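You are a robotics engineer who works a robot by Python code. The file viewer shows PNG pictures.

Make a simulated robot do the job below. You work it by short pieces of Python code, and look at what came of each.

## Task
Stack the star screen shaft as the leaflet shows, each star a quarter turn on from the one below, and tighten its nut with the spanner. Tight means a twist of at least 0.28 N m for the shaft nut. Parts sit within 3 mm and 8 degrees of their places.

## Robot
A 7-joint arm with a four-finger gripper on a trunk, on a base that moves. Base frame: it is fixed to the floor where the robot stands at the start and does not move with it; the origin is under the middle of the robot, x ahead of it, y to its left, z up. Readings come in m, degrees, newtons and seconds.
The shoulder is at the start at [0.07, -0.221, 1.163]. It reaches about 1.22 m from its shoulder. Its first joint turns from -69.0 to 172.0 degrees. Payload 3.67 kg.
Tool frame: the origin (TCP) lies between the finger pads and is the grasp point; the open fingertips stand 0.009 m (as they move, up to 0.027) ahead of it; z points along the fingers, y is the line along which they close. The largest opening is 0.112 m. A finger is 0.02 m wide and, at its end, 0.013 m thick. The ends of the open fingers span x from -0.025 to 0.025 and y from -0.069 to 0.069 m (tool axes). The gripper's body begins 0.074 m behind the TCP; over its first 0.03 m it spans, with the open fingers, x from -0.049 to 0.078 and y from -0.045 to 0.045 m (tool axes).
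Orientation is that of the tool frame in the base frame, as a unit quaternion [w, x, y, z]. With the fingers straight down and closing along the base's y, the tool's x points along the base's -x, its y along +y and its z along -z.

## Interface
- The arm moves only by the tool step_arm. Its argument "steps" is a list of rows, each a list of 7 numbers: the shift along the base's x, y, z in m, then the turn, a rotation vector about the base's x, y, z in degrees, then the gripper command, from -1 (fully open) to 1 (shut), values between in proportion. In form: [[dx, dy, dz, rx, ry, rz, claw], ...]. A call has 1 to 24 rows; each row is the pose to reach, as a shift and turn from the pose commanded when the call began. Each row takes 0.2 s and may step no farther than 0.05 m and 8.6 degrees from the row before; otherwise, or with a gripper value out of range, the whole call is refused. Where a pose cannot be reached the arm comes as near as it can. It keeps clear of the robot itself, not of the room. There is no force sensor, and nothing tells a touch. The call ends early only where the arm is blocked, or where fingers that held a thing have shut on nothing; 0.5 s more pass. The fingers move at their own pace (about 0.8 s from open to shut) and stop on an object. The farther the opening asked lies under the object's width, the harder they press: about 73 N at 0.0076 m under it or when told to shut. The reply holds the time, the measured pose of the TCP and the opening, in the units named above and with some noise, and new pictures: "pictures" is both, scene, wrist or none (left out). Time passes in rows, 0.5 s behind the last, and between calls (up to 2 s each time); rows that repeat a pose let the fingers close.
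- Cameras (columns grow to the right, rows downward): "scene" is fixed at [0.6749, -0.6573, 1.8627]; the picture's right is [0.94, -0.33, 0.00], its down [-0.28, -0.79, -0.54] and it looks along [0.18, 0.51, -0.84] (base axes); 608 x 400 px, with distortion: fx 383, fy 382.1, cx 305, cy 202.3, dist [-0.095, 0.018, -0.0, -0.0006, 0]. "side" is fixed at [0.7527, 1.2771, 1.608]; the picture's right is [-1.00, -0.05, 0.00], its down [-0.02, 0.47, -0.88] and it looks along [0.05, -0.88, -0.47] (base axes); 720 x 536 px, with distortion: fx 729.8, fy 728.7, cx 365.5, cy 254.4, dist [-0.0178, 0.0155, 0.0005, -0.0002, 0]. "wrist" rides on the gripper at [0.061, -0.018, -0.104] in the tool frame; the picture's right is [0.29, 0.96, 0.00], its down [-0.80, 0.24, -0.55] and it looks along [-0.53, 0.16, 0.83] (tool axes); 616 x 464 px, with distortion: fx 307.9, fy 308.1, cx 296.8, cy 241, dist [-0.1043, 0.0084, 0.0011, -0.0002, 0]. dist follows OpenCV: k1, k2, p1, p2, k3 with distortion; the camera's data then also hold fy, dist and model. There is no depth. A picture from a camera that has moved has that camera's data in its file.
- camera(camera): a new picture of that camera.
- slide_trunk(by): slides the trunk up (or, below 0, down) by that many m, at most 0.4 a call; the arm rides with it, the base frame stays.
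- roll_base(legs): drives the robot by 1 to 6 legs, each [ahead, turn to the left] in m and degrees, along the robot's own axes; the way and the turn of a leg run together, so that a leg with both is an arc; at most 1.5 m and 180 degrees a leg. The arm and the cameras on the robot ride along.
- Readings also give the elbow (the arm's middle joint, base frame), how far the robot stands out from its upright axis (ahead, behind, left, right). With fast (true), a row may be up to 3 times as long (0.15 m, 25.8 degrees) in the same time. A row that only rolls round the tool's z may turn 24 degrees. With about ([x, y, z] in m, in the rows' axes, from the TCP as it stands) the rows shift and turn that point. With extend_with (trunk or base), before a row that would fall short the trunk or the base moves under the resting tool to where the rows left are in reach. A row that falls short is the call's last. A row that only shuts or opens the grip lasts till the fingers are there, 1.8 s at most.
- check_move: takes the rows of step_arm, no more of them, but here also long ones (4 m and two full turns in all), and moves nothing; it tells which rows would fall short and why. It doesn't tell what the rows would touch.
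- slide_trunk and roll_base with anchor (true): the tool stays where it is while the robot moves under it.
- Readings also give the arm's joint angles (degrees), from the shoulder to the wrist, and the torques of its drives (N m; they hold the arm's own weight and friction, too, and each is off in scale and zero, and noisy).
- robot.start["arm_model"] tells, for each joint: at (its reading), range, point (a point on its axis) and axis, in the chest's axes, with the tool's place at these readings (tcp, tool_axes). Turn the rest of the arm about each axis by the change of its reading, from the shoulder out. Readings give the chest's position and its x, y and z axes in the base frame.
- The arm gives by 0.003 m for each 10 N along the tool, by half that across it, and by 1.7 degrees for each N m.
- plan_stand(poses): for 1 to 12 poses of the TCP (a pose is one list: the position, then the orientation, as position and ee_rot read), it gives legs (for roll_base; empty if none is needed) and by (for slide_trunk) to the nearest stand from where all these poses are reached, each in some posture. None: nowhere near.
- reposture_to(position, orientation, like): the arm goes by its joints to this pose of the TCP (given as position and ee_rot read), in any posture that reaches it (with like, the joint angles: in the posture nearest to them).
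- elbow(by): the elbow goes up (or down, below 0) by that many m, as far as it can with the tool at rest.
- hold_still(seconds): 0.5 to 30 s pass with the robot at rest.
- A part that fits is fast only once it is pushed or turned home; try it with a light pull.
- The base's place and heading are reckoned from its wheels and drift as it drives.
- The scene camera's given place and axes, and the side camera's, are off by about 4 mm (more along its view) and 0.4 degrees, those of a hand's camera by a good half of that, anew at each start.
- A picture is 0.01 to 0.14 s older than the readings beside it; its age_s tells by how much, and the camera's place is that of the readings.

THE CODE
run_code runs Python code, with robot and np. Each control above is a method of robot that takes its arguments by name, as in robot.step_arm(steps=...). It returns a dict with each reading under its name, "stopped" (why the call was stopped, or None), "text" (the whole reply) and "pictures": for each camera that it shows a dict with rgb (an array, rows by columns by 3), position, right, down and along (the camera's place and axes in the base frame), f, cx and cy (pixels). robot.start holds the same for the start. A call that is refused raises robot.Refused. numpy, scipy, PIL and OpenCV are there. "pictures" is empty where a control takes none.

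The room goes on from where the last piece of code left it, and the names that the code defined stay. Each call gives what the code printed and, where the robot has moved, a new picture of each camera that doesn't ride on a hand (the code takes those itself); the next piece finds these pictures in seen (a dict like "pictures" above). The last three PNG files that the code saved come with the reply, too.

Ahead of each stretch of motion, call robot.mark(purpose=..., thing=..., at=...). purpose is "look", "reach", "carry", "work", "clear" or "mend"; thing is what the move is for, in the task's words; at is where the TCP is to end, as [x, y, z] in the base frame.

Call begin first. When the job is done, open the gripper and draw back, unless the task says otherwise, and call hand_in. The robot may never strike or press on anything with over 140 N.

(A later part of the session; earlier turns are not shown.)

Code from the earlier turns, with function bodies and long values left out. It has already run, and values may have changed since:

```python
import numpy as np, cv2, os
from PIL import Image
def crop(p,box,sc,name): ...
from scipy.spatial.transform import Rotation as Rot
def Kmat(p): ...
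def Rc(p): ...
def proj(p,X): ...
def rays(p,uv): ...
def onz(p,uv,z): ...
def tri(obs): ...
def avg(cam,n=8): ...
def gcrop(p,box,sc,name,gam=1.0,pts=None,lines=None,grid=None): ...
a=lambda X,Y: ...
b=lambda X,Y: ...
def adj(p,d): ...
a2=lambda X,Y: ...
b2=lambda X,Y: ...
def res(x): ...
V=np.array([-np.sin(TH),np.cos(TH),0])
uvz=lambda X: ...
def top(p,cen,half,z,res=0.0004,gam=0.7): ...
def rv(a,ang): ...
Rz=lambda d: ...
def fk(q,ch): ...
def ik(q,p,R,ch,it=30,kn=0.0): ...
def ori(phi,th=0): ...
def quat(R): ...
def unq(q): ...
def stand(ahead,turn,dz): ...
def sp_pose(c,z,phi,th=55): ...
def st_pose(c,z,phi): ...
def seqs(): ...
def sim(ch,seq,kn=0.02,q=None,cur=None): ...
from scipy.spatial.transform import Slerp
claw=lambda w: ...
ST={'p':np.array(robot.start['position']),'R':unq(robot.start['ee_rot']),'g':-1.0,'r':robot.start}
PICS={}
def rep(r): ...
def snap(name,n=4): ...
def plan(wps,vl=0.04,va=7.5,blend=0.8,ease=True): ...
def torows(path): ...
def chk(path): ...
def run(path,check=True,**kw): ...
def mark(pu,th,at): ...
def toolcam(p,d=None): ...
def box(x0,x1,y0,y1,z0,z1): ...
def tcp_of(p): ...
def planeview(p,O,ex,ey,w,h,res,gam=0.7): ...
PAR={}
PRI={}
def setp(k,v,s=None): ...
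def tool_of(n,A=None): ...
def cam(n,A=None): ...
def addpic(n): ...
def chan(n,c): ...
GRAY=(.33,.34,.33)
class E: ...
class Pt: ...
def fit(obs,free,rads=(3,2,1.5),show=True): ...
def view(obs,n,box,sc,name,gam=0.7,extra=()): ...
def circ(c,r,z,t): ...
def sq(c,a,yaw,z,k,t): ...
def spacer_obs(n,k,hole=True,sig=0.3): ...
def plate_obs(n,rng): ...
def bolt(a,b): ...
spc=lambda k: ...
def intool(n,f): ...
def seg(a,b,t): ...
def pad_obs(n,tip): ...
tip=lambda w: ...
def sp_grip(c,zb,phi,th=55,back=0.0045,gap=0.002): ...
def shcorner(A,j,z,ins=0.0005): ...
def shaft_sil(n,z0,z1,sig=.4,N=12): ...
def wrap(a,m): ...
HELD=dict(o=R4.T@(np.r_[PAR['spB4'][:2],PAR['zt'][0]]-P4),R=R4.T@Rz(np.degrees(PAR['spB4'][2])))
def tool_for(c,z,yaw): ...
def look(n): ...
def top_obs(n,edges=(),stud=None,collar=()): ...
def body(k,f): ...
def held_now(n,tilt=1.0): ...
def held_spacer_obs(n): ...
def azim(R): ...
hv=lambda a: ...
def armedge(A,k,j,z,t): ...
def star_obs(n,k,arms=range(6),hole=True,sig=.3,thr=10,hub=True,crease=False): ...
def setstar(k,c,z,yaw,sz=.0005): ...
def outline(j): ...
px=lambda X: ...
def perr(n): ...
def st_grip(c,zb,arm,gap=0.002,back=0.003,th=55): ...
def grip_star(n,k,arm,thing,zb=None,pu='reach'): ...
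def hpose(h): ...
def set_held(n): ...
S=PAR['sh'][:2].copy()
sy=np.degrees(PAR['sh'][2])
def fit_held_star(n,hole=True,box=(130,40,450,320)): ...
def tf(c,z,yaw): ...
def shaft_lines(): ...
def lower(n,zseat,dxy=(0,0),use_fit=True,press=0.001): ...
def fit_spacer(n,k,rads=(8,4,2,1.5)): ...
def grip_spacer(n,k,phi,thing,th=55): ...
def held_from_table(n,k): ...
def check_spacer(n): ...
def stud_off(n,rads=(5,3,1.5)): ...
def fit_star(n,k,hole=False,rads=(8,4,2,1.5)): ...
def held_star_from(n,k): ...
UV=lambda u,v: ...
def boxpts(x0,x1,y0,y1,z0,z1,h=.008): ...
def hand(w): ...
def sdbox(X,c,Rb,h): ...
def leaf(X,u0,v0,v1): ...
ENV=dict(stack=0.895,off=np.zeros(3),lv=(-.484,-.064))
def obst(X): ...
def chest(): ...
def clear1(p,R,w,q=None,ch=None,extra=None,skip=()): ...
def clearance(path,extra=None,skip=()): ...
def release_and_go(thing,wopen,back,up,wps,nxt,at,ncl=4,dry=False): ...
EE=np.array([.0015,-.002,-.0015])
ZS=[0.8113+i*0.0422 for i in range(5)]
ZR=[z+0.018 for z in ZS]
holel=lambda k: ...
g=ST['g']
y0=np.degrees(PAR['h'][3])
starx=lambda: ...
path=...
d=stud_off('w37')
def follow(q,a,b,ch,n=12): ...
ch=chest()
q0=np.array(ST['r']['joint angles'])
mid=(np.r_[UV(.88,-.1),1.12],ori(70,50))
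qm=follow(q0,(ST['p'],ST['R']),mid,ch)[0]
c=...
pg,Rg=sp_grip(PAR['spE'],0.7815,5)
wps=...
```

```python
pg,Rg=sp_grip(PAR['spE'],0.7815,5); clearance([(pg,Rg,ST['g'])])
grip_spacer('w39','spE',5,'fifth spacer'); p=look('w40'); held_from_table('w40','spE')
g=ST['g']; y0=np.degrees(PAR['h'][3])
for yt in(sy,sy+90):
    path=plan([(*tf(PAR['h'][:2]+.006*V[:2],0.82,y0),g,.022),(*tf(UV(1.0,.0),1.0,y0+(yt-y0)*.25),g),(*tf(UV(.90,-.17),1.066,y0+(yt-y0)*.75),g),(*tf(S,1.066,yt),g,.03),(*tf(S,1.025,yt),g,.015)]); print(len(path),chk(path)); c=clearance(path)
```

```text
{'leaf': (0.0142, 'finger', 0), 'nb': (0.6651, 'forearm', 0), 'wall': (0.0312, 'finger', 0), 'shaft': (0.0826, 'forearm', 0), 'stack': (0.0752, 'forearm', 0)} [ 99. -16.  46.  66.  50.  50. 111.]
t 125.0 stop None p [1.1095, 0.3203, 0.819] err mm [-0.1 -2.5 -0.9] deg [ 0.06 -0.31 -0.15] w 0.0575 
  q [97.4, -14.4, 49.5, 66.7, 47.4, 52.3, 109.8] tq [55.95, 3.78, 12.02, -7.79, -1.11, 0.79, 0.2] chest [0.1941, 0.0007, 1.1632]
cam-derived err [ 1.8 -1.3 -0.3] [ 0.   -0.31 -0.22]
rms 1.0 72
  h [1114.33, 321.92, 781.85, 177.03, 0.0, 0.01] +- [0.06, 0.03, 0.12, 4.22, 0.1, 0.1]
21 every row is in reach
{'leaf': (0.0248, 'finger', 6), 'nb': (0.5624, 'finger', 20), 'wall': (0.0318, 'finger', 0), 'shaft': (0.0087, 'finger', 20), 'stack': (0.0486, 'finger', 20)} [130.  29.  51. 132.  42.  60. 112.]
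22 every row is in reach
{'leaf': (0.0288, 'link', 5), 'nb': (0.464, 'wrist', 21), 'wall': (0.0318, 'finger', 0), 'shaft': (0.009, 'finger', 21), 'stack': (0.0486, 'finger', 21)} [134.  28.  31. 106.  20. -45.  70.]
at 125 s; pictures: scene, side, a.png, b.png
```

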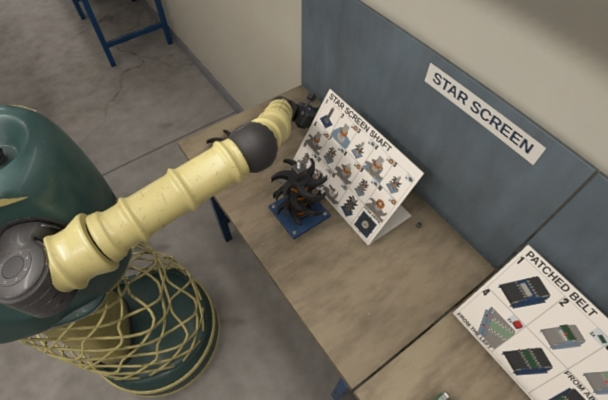

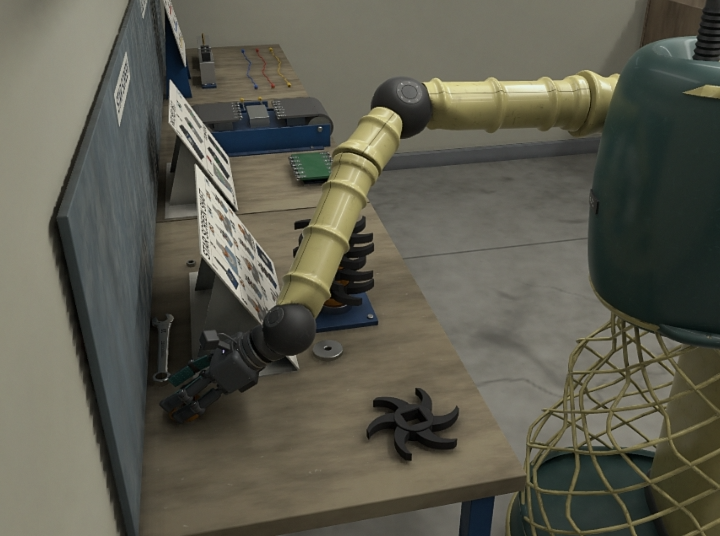

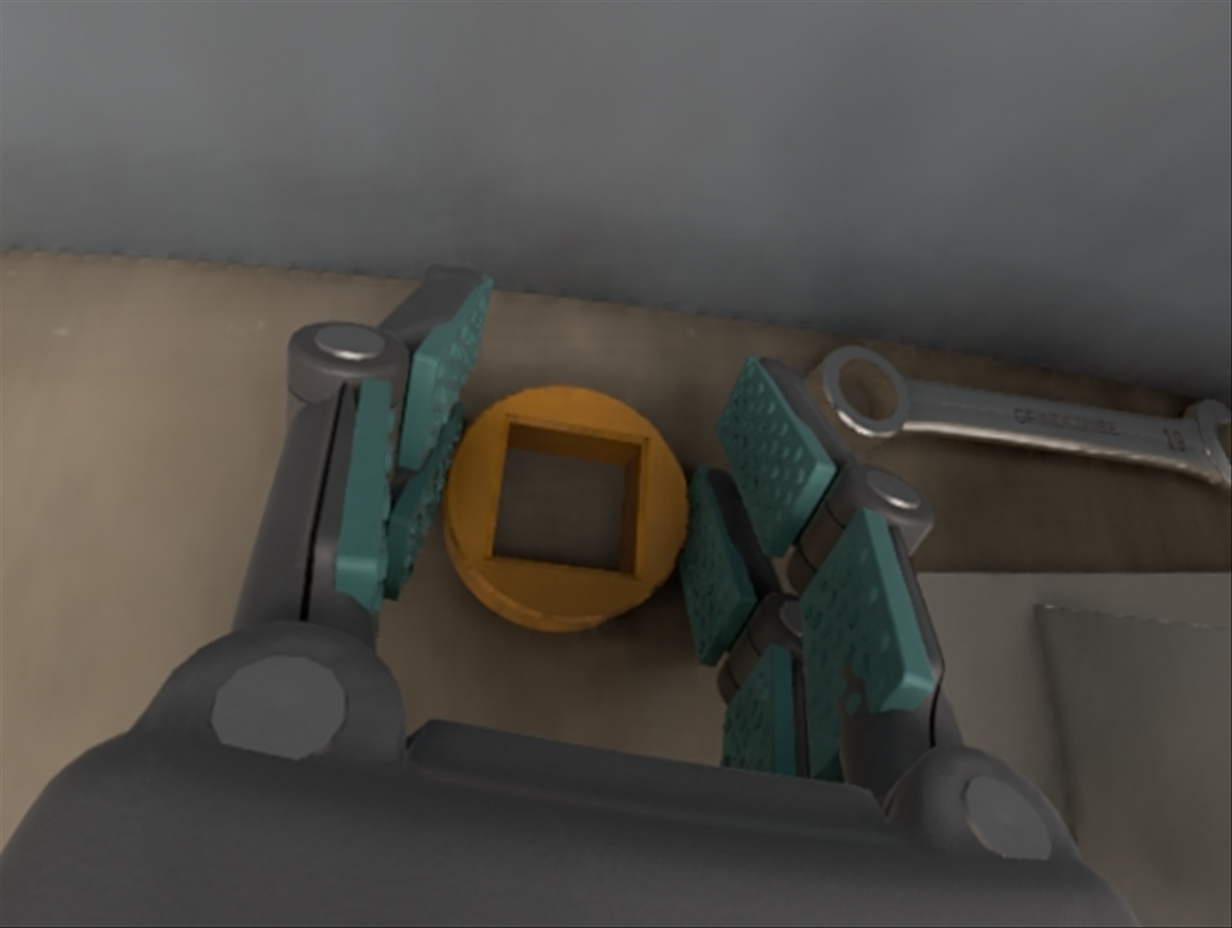

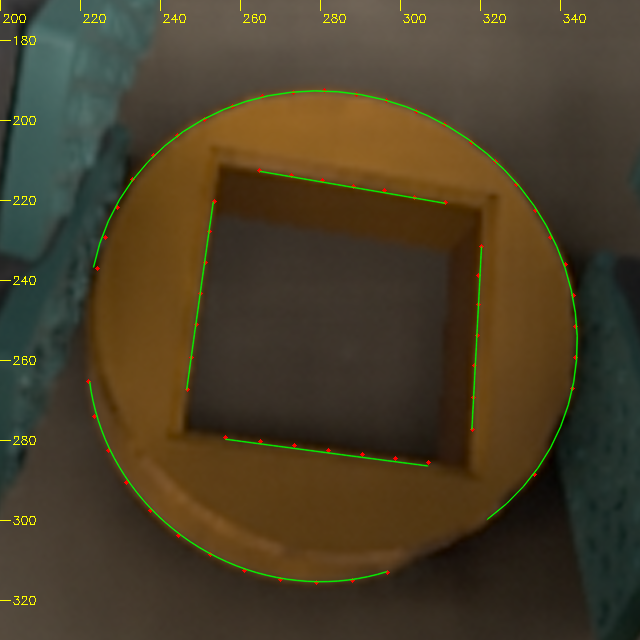

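```python
snap('w40b',14); addpic('w40b')
mark('carry','fifth spacer',tool_for(S,ZS[4],sy+90)[0])
run(path); p=look('w41'); check_spacer('w41'); d=stud_off('w41')
```

```text
t 129.8 stop None p [0.889, -0.0165, 1.0627] err mm [ 1.  -2.7 -1.6] deg [ 0.13  0.   -0.09] w 0.0575 
  q [133.3, 28.9, 31.3, 106.0, 19.6, -44.7, 70.8] tq [46.85, -3.67, 12.7, -8.48, 0.99, -0.7, 0.2] chest [0.1938, 0.0003, 1.1624]
cam-derived err [ 0.4 -0.7 -1.7] [ 0.14 -0.03 -0.03]
pred [ 887.7  -11.5 1024.8 1853.1    2.4   -0.4]
rms 0.98 70
  h [887.47, -11.53, 1025.05, 1857.02, 1.06, 1.02] +- [0.03, 0.06, 0.11, 4.74, 1.69, 1.67]
stud offset mm [-0.4376  1.5315] 36
at 130 s; pictures: scene, side, a.png, b.png, c.png
```

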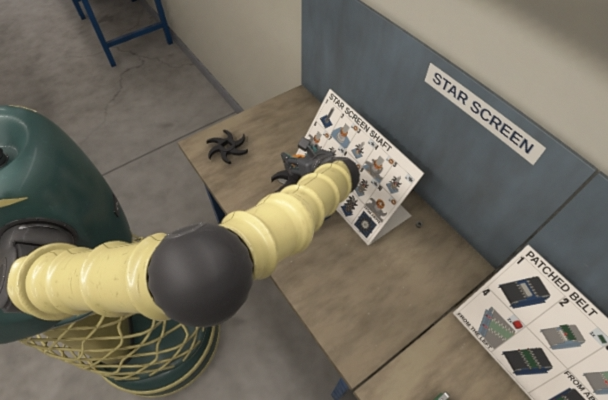

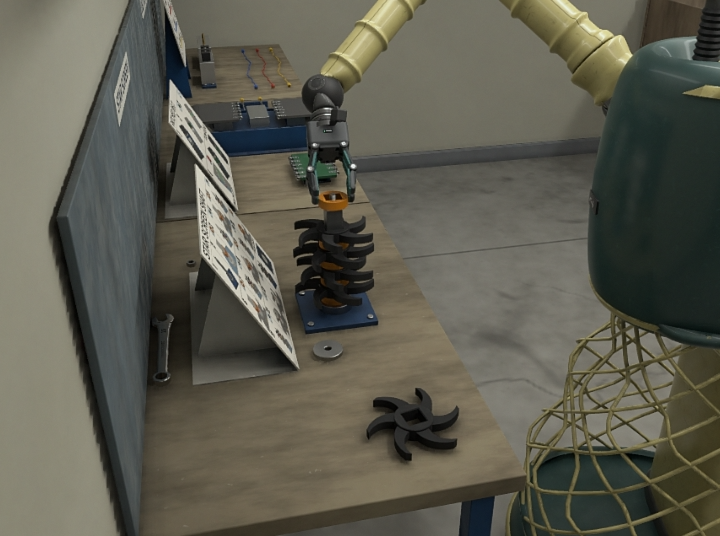

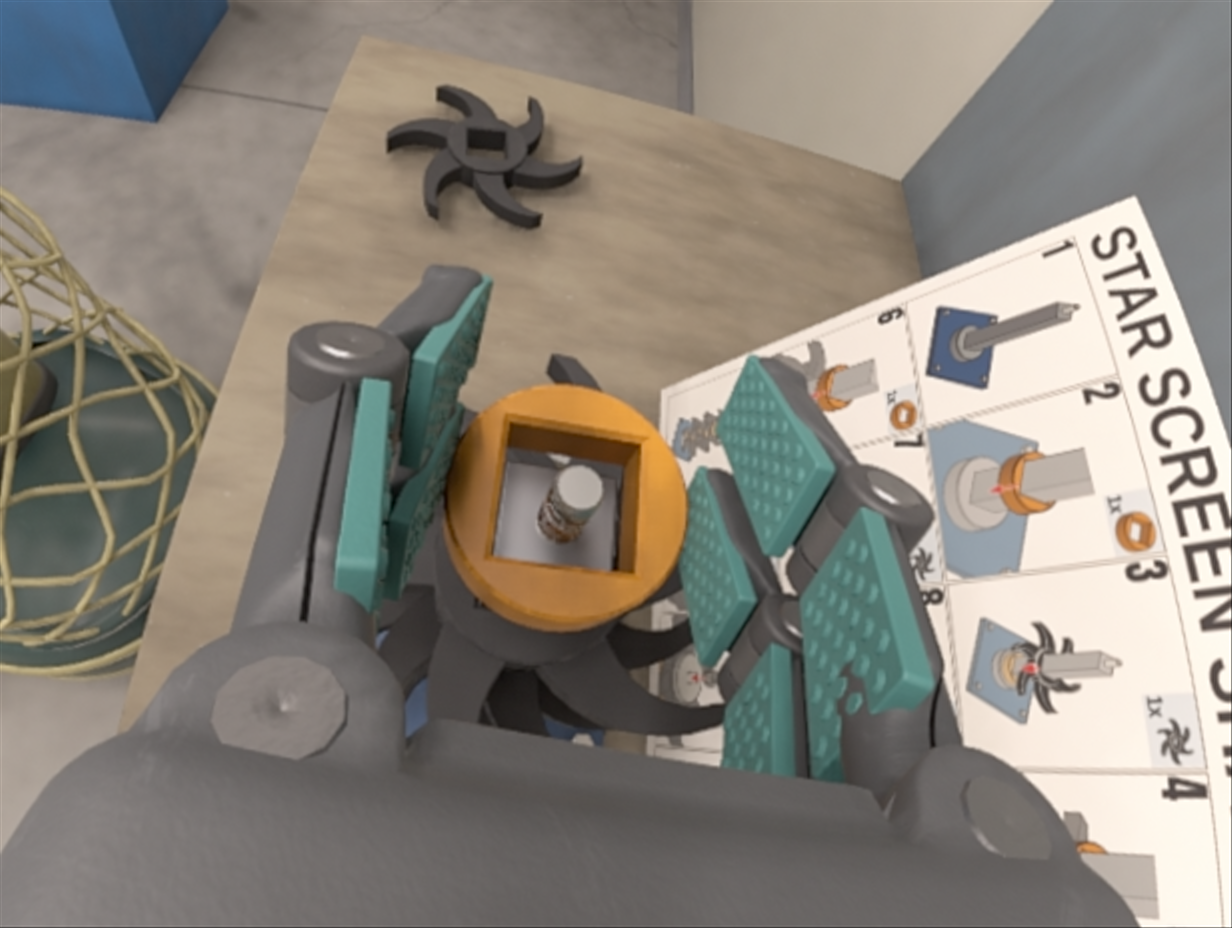

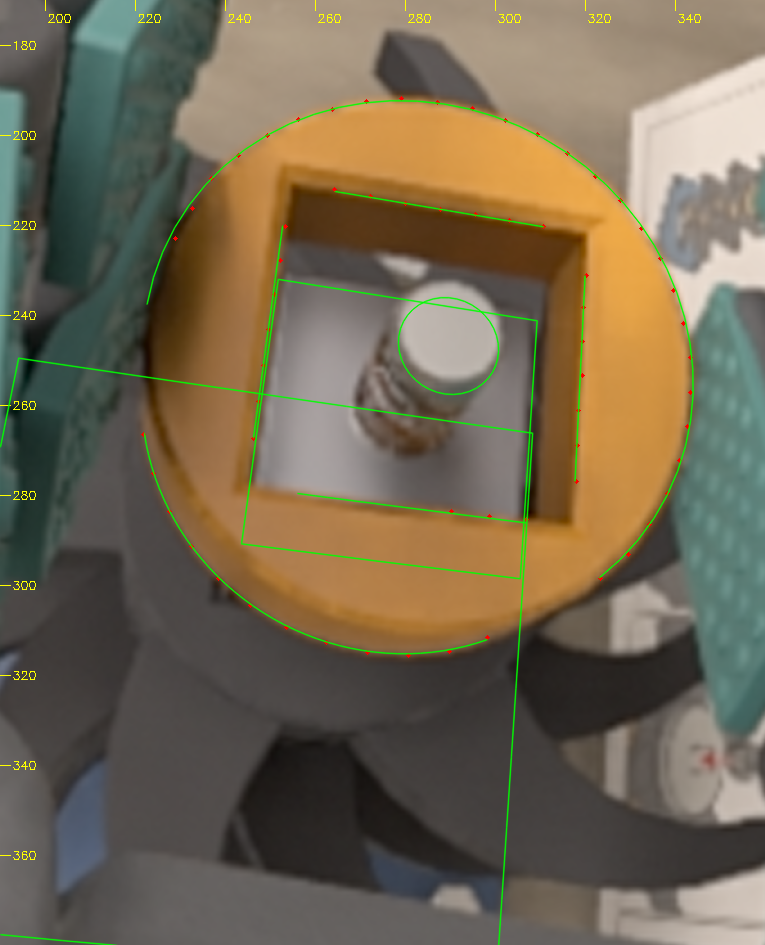

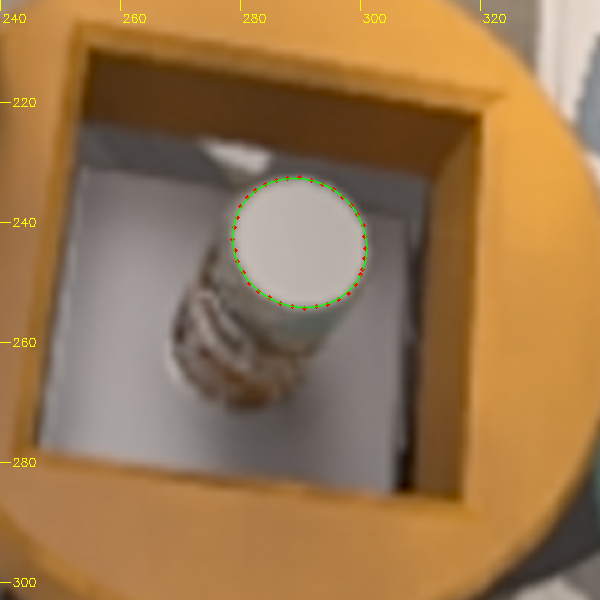

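```python
lower('w41',ZS[4],d); p=look('w42'); held_now('w42',1); print(PAR['h']*1000); h0=PAR['h'].copy(); oh=held_spacer_obs('w42')[:2]; PRI['h'][1][4:]=1e-3; fit(oh,['h']); view(oh,'w42',(190,130,400,380),4,'c.png')
assert abs(PAR['h'][2]-ZS[4])<.003
pg,Rg=st_grip(PAR['sL1'],0.7815,np.degrees(PAR['sL1'][3])-120); print(clear1(pg,Rg,.112))
wps=[(np.r_[UV(.84,-.25),1.105],ori(99,55),claw(.085),.03),(np.r_[UV(.78,-.10),1.075],ori(92,55),claw(.10)),(pg-EE+[0,0,.045],Rg,-1)]
release_and_go('fifth spacer',.08,.005,.05,wps,'fifth star',pg)
p=look('w43'); fit_star('w43','sL1',True)
```

```text
shift [0.7798 0.2521 0.0041] yaw 106.39919631386165 106.19922606009676
t 131.8 stop None p [0.8901, -0.0159, 1.018] err mm [ 1.3 -2.4 -0.3] deg [0.36 0.18 0.25] w 0.0575 
  q [129.3, 29.0, 31.5, 105.9, 19.6, -42.5, 67.7] tq [47.05, -2.89, 12.63, -8.08, 0.83, -0.48, 0.11] chest [0.1939, 0.0002, 1.1624]
cam-derived err [ 1.6 -0.9 -0.2] [0.37 0.02 0.24]
[ 889.4372  -11.3822  980.6192 1858.2138    4.0445    0.7679]
rms 0.61 33
  h [889.39, -11.64, 980.94, 1858.13, 4.06, 0.85] +- [0.04, 0.06, 0.16, 100.0, 1.0, 1.0]
{'leaf': (0.1334, 'link'), 'nb': (0.7374, 'wrist'), 'wall': (0.3577, 'finger'), 'shaft': (0.143, 'wrist'), 'stack': (0.0846, 'wrist')}
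18 every row is in reach
{'leaf': (0.1526, 'link', 14), 'nb': (0.4702, 'wrist', 0), 'wall': (0.326, 'finger', 0), 'shaft': (0.0267, 'finger', 0), 'stack': (0.0543, 'forearm', 14)} [ 98.  11.  61. 114.  27.  14.  67.]
t 133.3 stop None p [0.8869, -0.0163, 1.0736] err mm [ 0.7 -0.8 -1.3] deg [ 0.29  0.2  -0.13] w 0.0806 
  q [134.4, 29.0, 31.1, 106.4, 20.2, -44.6, 71.4] tq [46.25, -3.68, 13.16, -8.05, 1.05, -0.59, 0.12] chest [0.1934, -0.0002, 1.1639]
t 136.7 stop None p [0.7438, 0.3076, 0.8574] err mm [ 0.8 -0.4 -1.3] deg [0.2  0.08 0.36] w 0.1113 
  q [98.0, 11.4, 60.6, 113.5, 27.2, 13.5, 66.4] tq [48.07, 2.35, 17.53, 1.63, -0.41, -0.58, 0.11] chest [0.1939, -0.0007, 1.1622]
cam-derived err [ 1.7  0.7 -0.9] [0.18 0.02 0.21]
rms 0.61 177
  sL1 [725.96, 341.21, 781.1, 457.76, 0.0, 0.01] +- [0.03, 0.07, 0.14, 0.71, 0.1, 0.1]
yaw 26.227735309113815
at 137 s; pictures: scene, side, c.png, a.png, b.png
```

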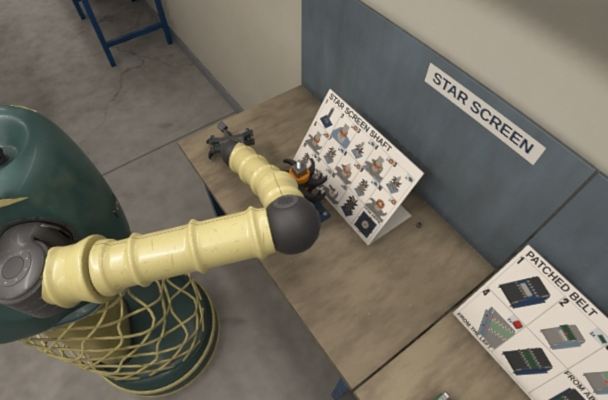

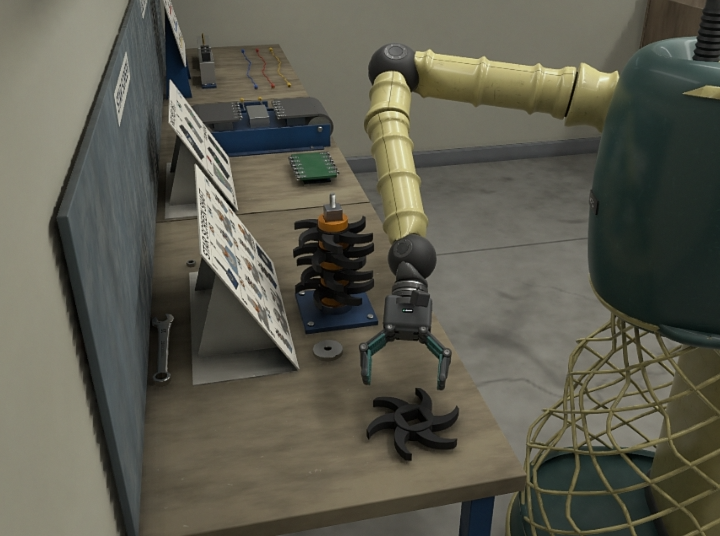

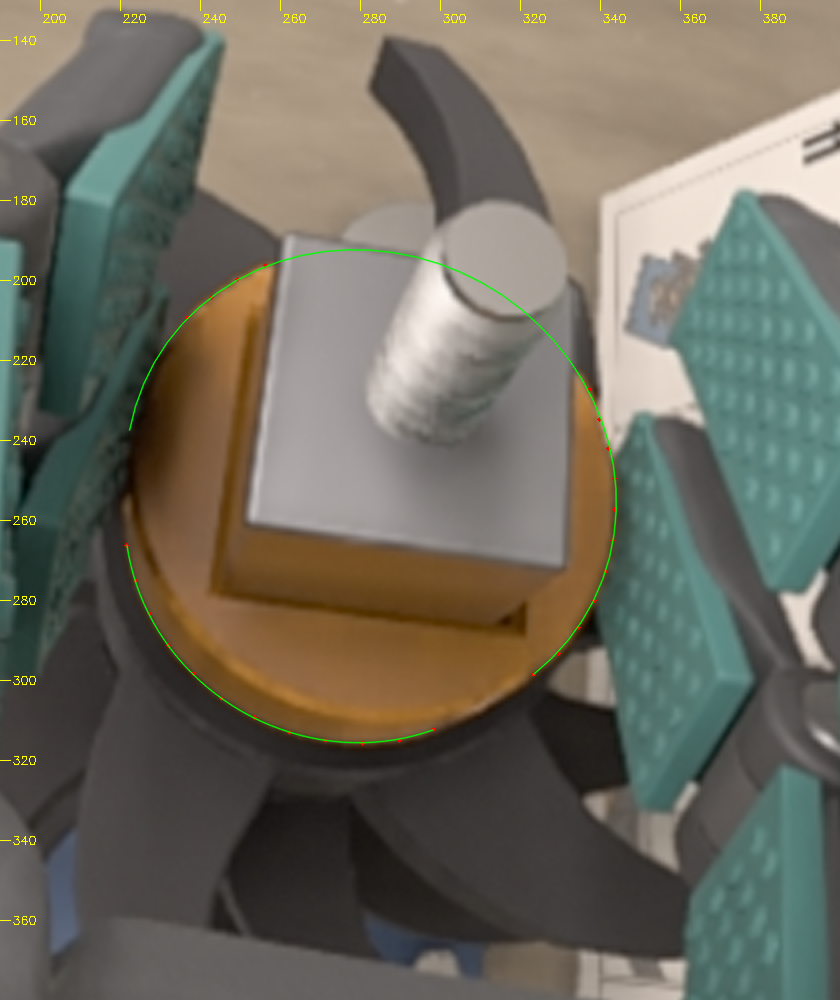

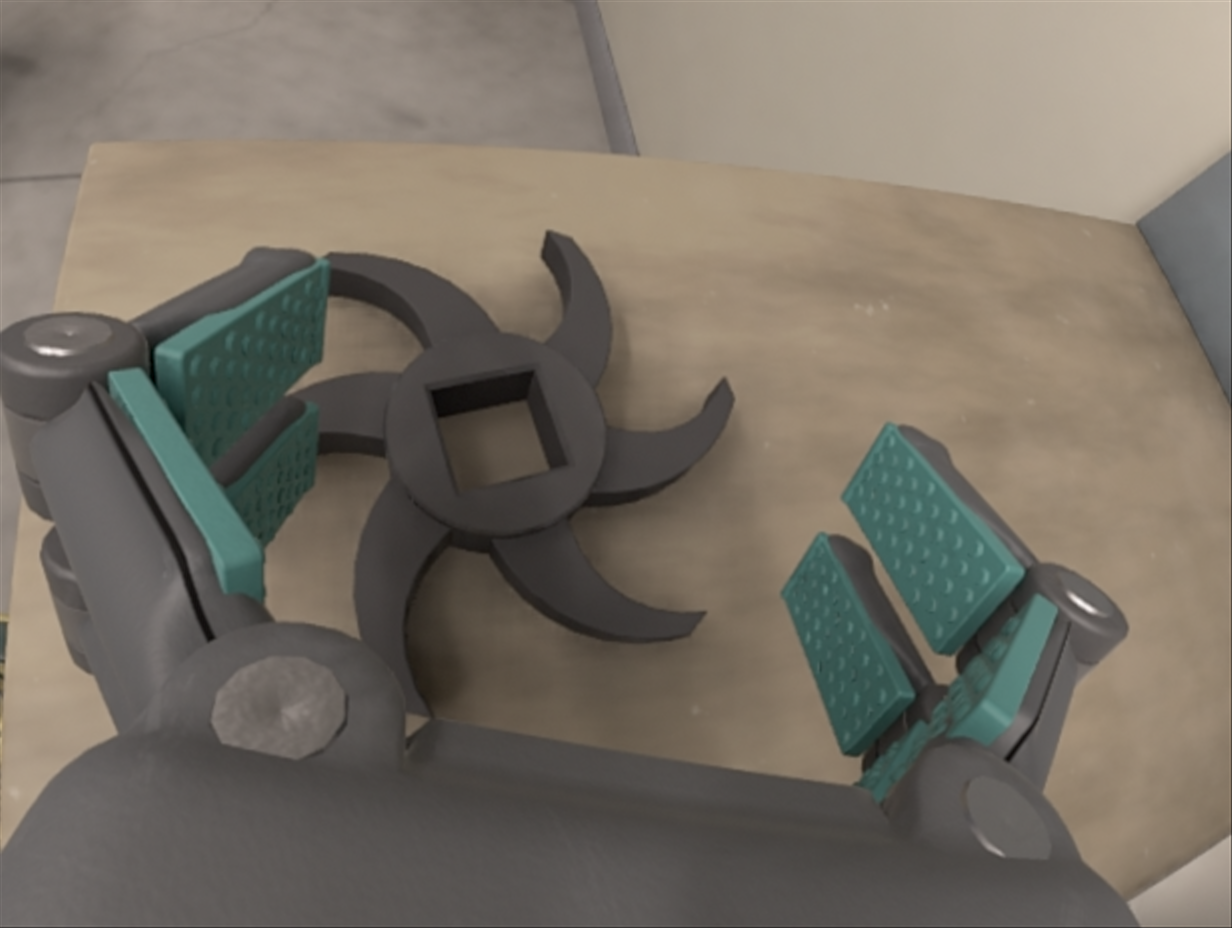

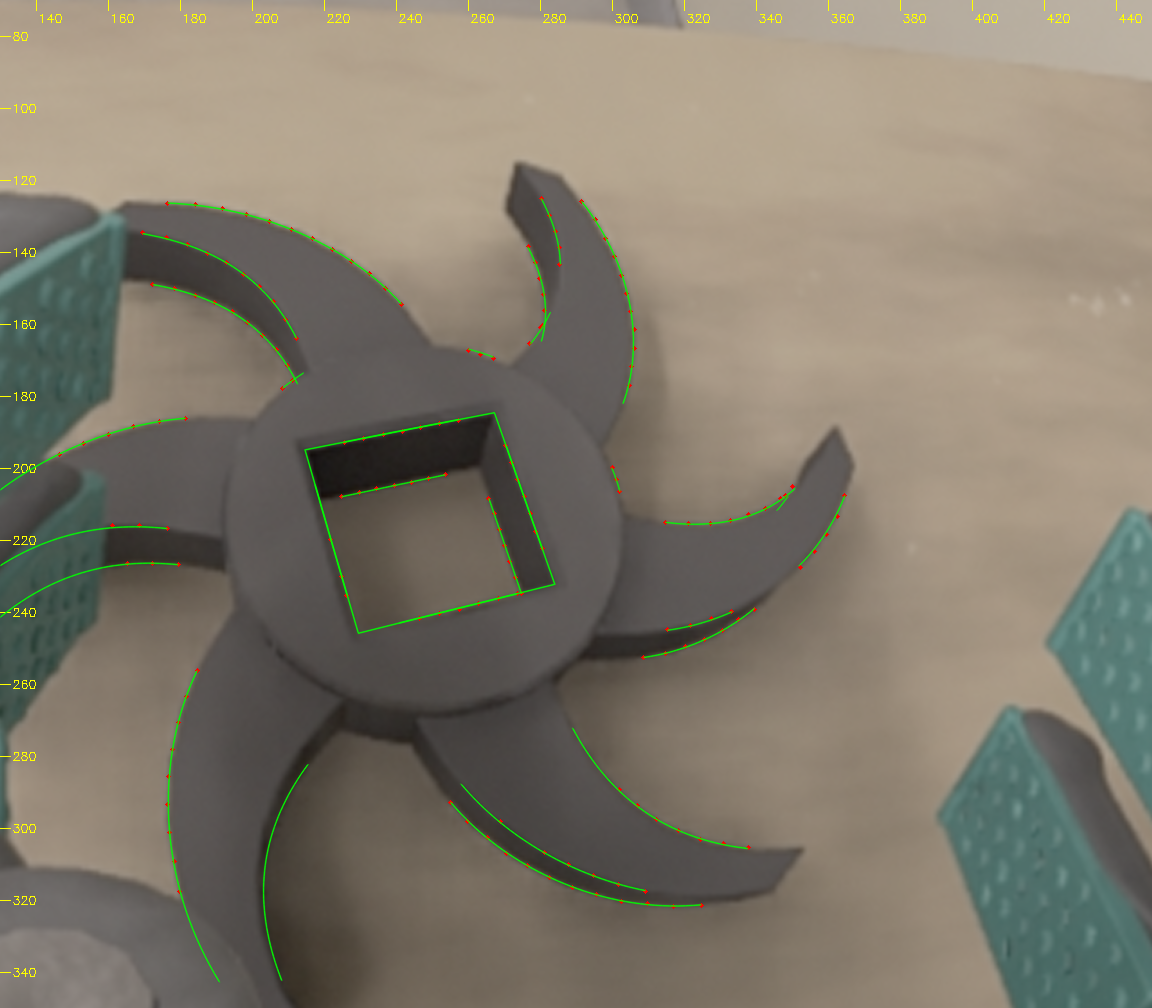

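```python
c=clearance([(pg,Rg,-1)]); assert min(v[0] for v in c.values())>.02
grip_star('w43','sL1',-94,'fifth star',0.7815); p=look('w44'); held_star_from('w44','sL1')
assert abs(ST['r']['gripper_width']-.101)<.0015 and np.linalg.norm(HELD['o']-[-0.0065,-0.0223,0.0463])<.004 and np.abs(PAR['h'][4:]).max()<.02
g=ST['g']; y0=np.degrees(PAR['h'][3])
mark('carry','fifth star',tool_for(S,ZR[4],sy)[0])
path=plan([(*tf(PAR['h'],0.83,y0),g,.022),(*tf(UV(.81,-.05),1.06,sy+4),g),(*tf(S,1.068,sy),g,.035),(*tf(S,1.025,sy),g,.015)]); print(len(path)); c=clearance(path,starx()); assert min(v[0] for v in c.values())>.012
run(path); p=look('w45'); oh=fit_held_star('w45',False); d=stud_off('w45')
```

```text
{'leaf': (0.1334, 'link', 0), 'nb': (0.5209, 'forearm', 0), 'wall': (0.3577, 'finger', 0), 'shaft': (0.0756, 'forearm', 0), 'stack': (0.0274, 'forearm', 0)} [ 93.  11.  60. 111.  24.  14.  65.]
t 138.7 stop None p [0.7449, 0.3044, 0.8118] err mm [ 1.6 -2.6 -1.4] deg [0.2  0.16 0.03] w 0.1013 
  q [93.3, 11.5, 59.8, 111.8, 21.6, 14.6, 68.2] tq [48.16, 2.29, 17.47, 1.62, -0.29, -0.55, 0.12] chest [0.1938, -0.0007, 1.1622]
cam-derived err [ 0.6 -2.1  0.7] [0.09 0.12 0.04]
rms 0.63 135
  h [723.86, 341.31, 782.8, 467.13, -2.42, 1.06] +- [0.03, 0.07, 0.1, 0.87, 1.03, 1.05]
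[-0.0053 -0.0225  0.0465]
21
{'leaf': (0.1422, 'star', 20), 'nb': (0.4912, 'body', 20), 'wall': (0.2993, 'star', 17), 'shaft': (0.0203, 'finger', 20), 'stack': (0.0336, 'forearm', 0)} [138.  34.  28. 116.  31. -21.  73.]
t 143.4 stop None p [0.9009, -0.0544, 1.0561] err mm [ 0.7 -4.  -1.4] deg [0.15 0.17 0.34] w 0.1013 
  q [138.5, 33.9, 27.1, 116.0, 32.3, -22.0, 71.1] tq [43.28, -5.54, 13.08, -7.54, 0.59, -0.56, 0.14] chest [0.1939, -0.0007, 1.1622]
cam-derived err [ 2.1 -2.9 -1.4] [0.2 0.1 0.3]
pred [ 889.1  -13.7 1025.3  288.     3.4    1.8]
rms 0.77 132
  h [888.98, -13.53, 1025.05, 287.7, 4.49, 1.45] +- [0.03, 0.07, 0.1, 0.78, 1.05, 1.04]
stud offset mm [0.3837 0.2526] 34
at 143 s; pictures: scene, side, a.png, b.png, c.png
```

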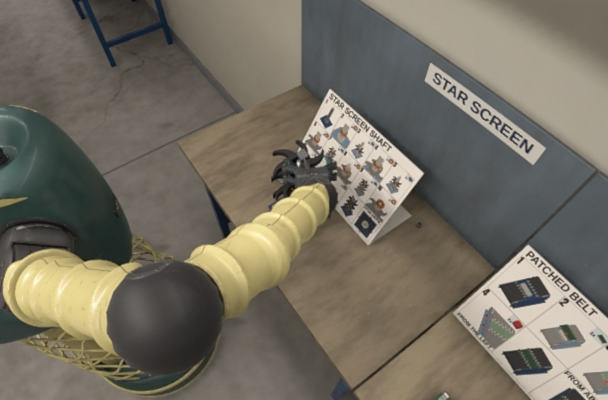

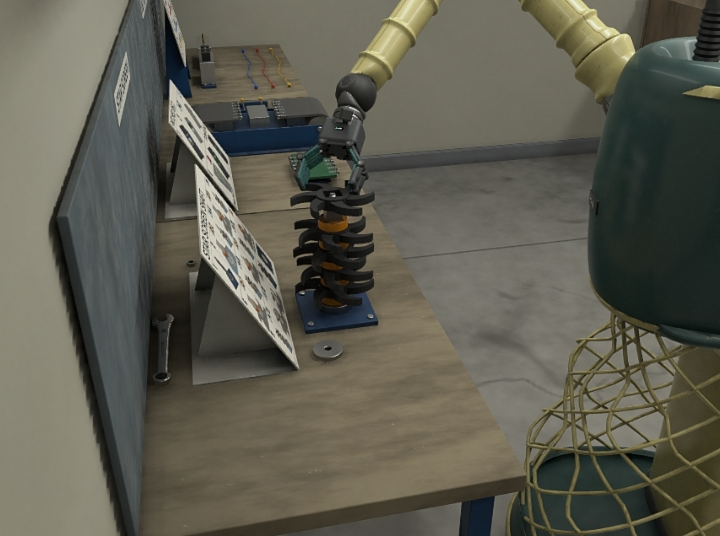

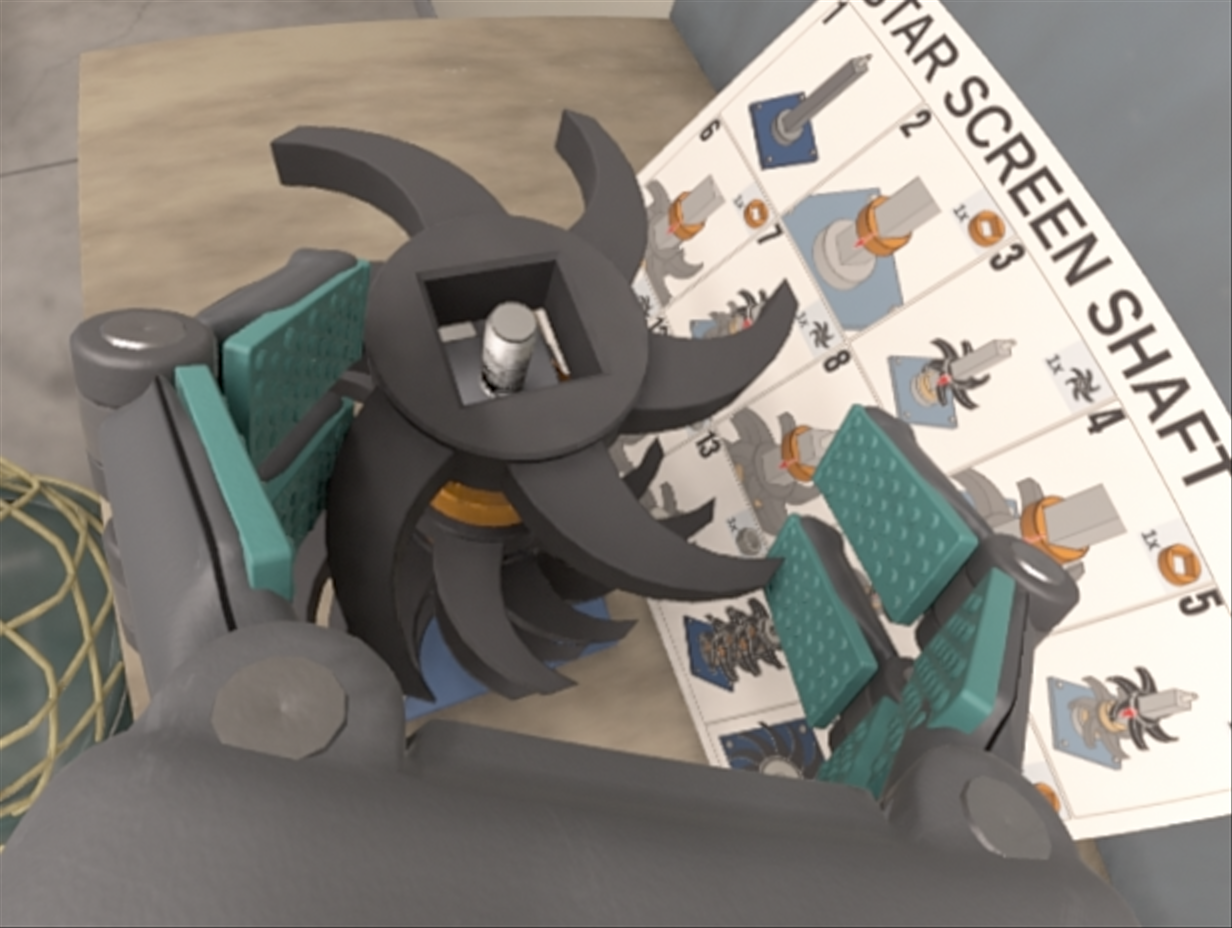

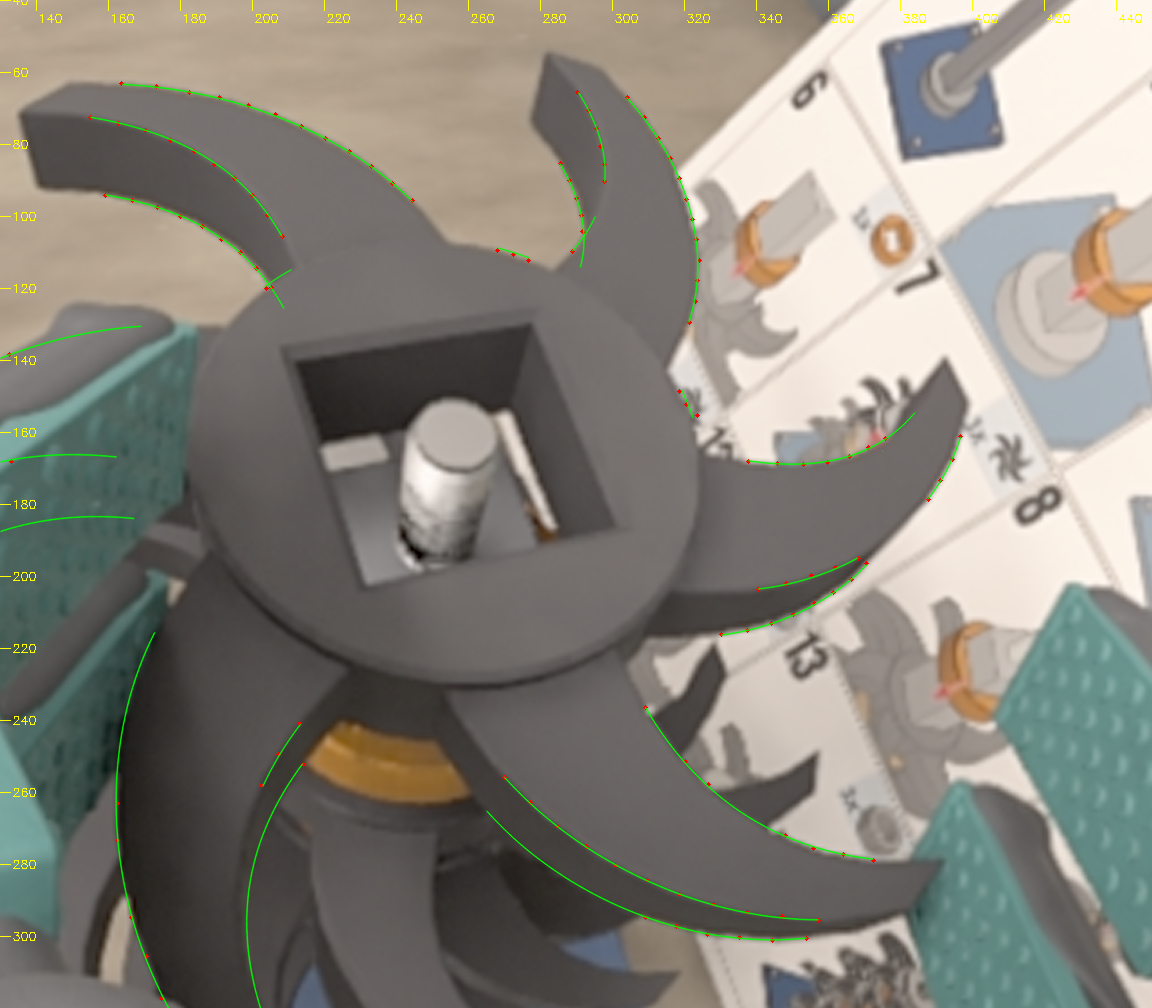

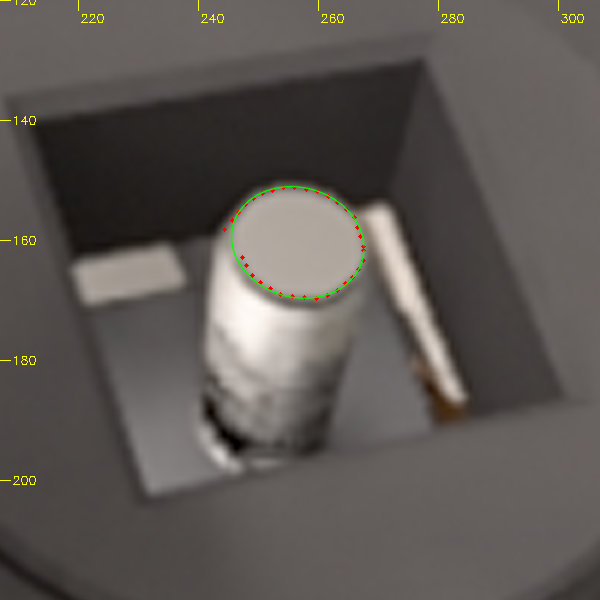

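```python
lower('w45',ZR[4],d); p=look('w46'); oh=fit_held_star('w46',False); ENV['stack']=1.023
setp('wad',[0.028,0.006,0.0066],[.003,.003,.001]); setp('wa',[.889,.138,0.7815,0,0,0],[.01,.01,.0007,1e-4,1e-4,1e-4])
def washer_obs(n,k,hole=True,sig=.3,ch=(0,0,1)):
    c=cam(n)['position']; d=c[:2]-PAR[k][:2]; az=np.arctan2(d[1],d[0])-PAR[k][3]; h=np.arccos(min(1,0.028/np.linalg.norm(d))); O=[0,0]
    o=[E(n,body(k,lambda A,t:circ(O,A['wad'][0]-.0002,A['wad'][1]-0.0003,t)),np.linspace(az+h+.1,az+2*np.pi-h-.1,30),ch,0,6,sig)]
    if h>.3:o.append(E(n,body(k,lambda A,t:circ(O,A['wad'][0]-.0003,A['wad'][1]-0.0004,t)),np.linspace(az-h+.3,az+h-.3,12),GRAY,-1,8,sig))
    if hole:o.append(E(n,body(k,lambda A,t:circ(O,A['wad'][2],A['wad'][1]-0.0003,t)),np.linspace(0,6,20),GRAY,1,6,sig))
    return o
o=washer_obs('w7','wa')+washer_obs('w2','wa')+washer_obs('w1','wa',False)+washer_obs('SD','wa',False,.5); fit(o,['wa','wad','c_w7'],rads=(5,3,2,1.5))
im1=view(o,'w7',(165,40,265,125),6,None); im2=view(o,'w2',(410,140,470,191),10,None); Image.fromarray(np.hstack([im1,im2])).save('b.png')
X,e=tri([(cam('w19'),np.array([509/2,66/2])),(cam('w35'),np.array([722/2,101/2])),(cam('w12'),np.array([1151/2,276/2]))]); print(X,uvz(X),e)
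Image.fromarray(np.hstack([gcrop(PICS['w19'],(235,20,275,56),15,None,.6,grid=10),gcrop(PICS['w35'],(340,37,380,73),15,None,.6,grid=10)])).save('c.png')
```

```text
shift [-0.1067  1.014   0.1974] yaw 16.483772834224848 16.19922606009676
t 144.9 stop None p [0.9014, -0.053, 1.0283] err mm [ 1.3 -3.6 -1.4] deg [ 0.3   0.24 -0.05] w 0.1013 
  q [135.3, 34.8, 28.4, 116.2, 32.5, -19.5, 68.9] tq [42.34, -5.95, 15.22, -5.12, 0.74, -1.15, 0.19] chest [0.1939, -0.0012, 1.1622]
cam-derived err [ 2.1 -3.1 -1.7] [0.18 0.18 0.22]
pred [889.1 -12.8 996.8 281.3  -0.3   1.4]
rms 0.66 123
  h [889.14, -12.75, 996.74, 280.43, -0.14, 0.94] +- [0.03, 0.07, 0.11, 0.81, 1.1, 1.04]
rms 0.89 201
  wa [888.79, 136.64, 781.62, 0.0, 0.0, -0.0] +- [0.09, 0.09, 0.68, 0.1, 0.1, 0.1]
  wad [28.71, 8.25, 6.44] +- [0.05, 0.7, 0.06]
  c_w7 [-0.19, 0.42, 0.15, 0.21, 0.26, 0.24] +- [0.16, 0.23, 0.23, 0.8, 0.86, 0.81]
[ 1.2458 -0.186   0.7881] [ 1.146  -0.5228  0.7881] [array([-0.5,  1.1]), array([ 0.7, -0.1]), array([ 0.3, -0.6])]
at 145 s; pictures: scene, side, a.png, b.png, c.png
```

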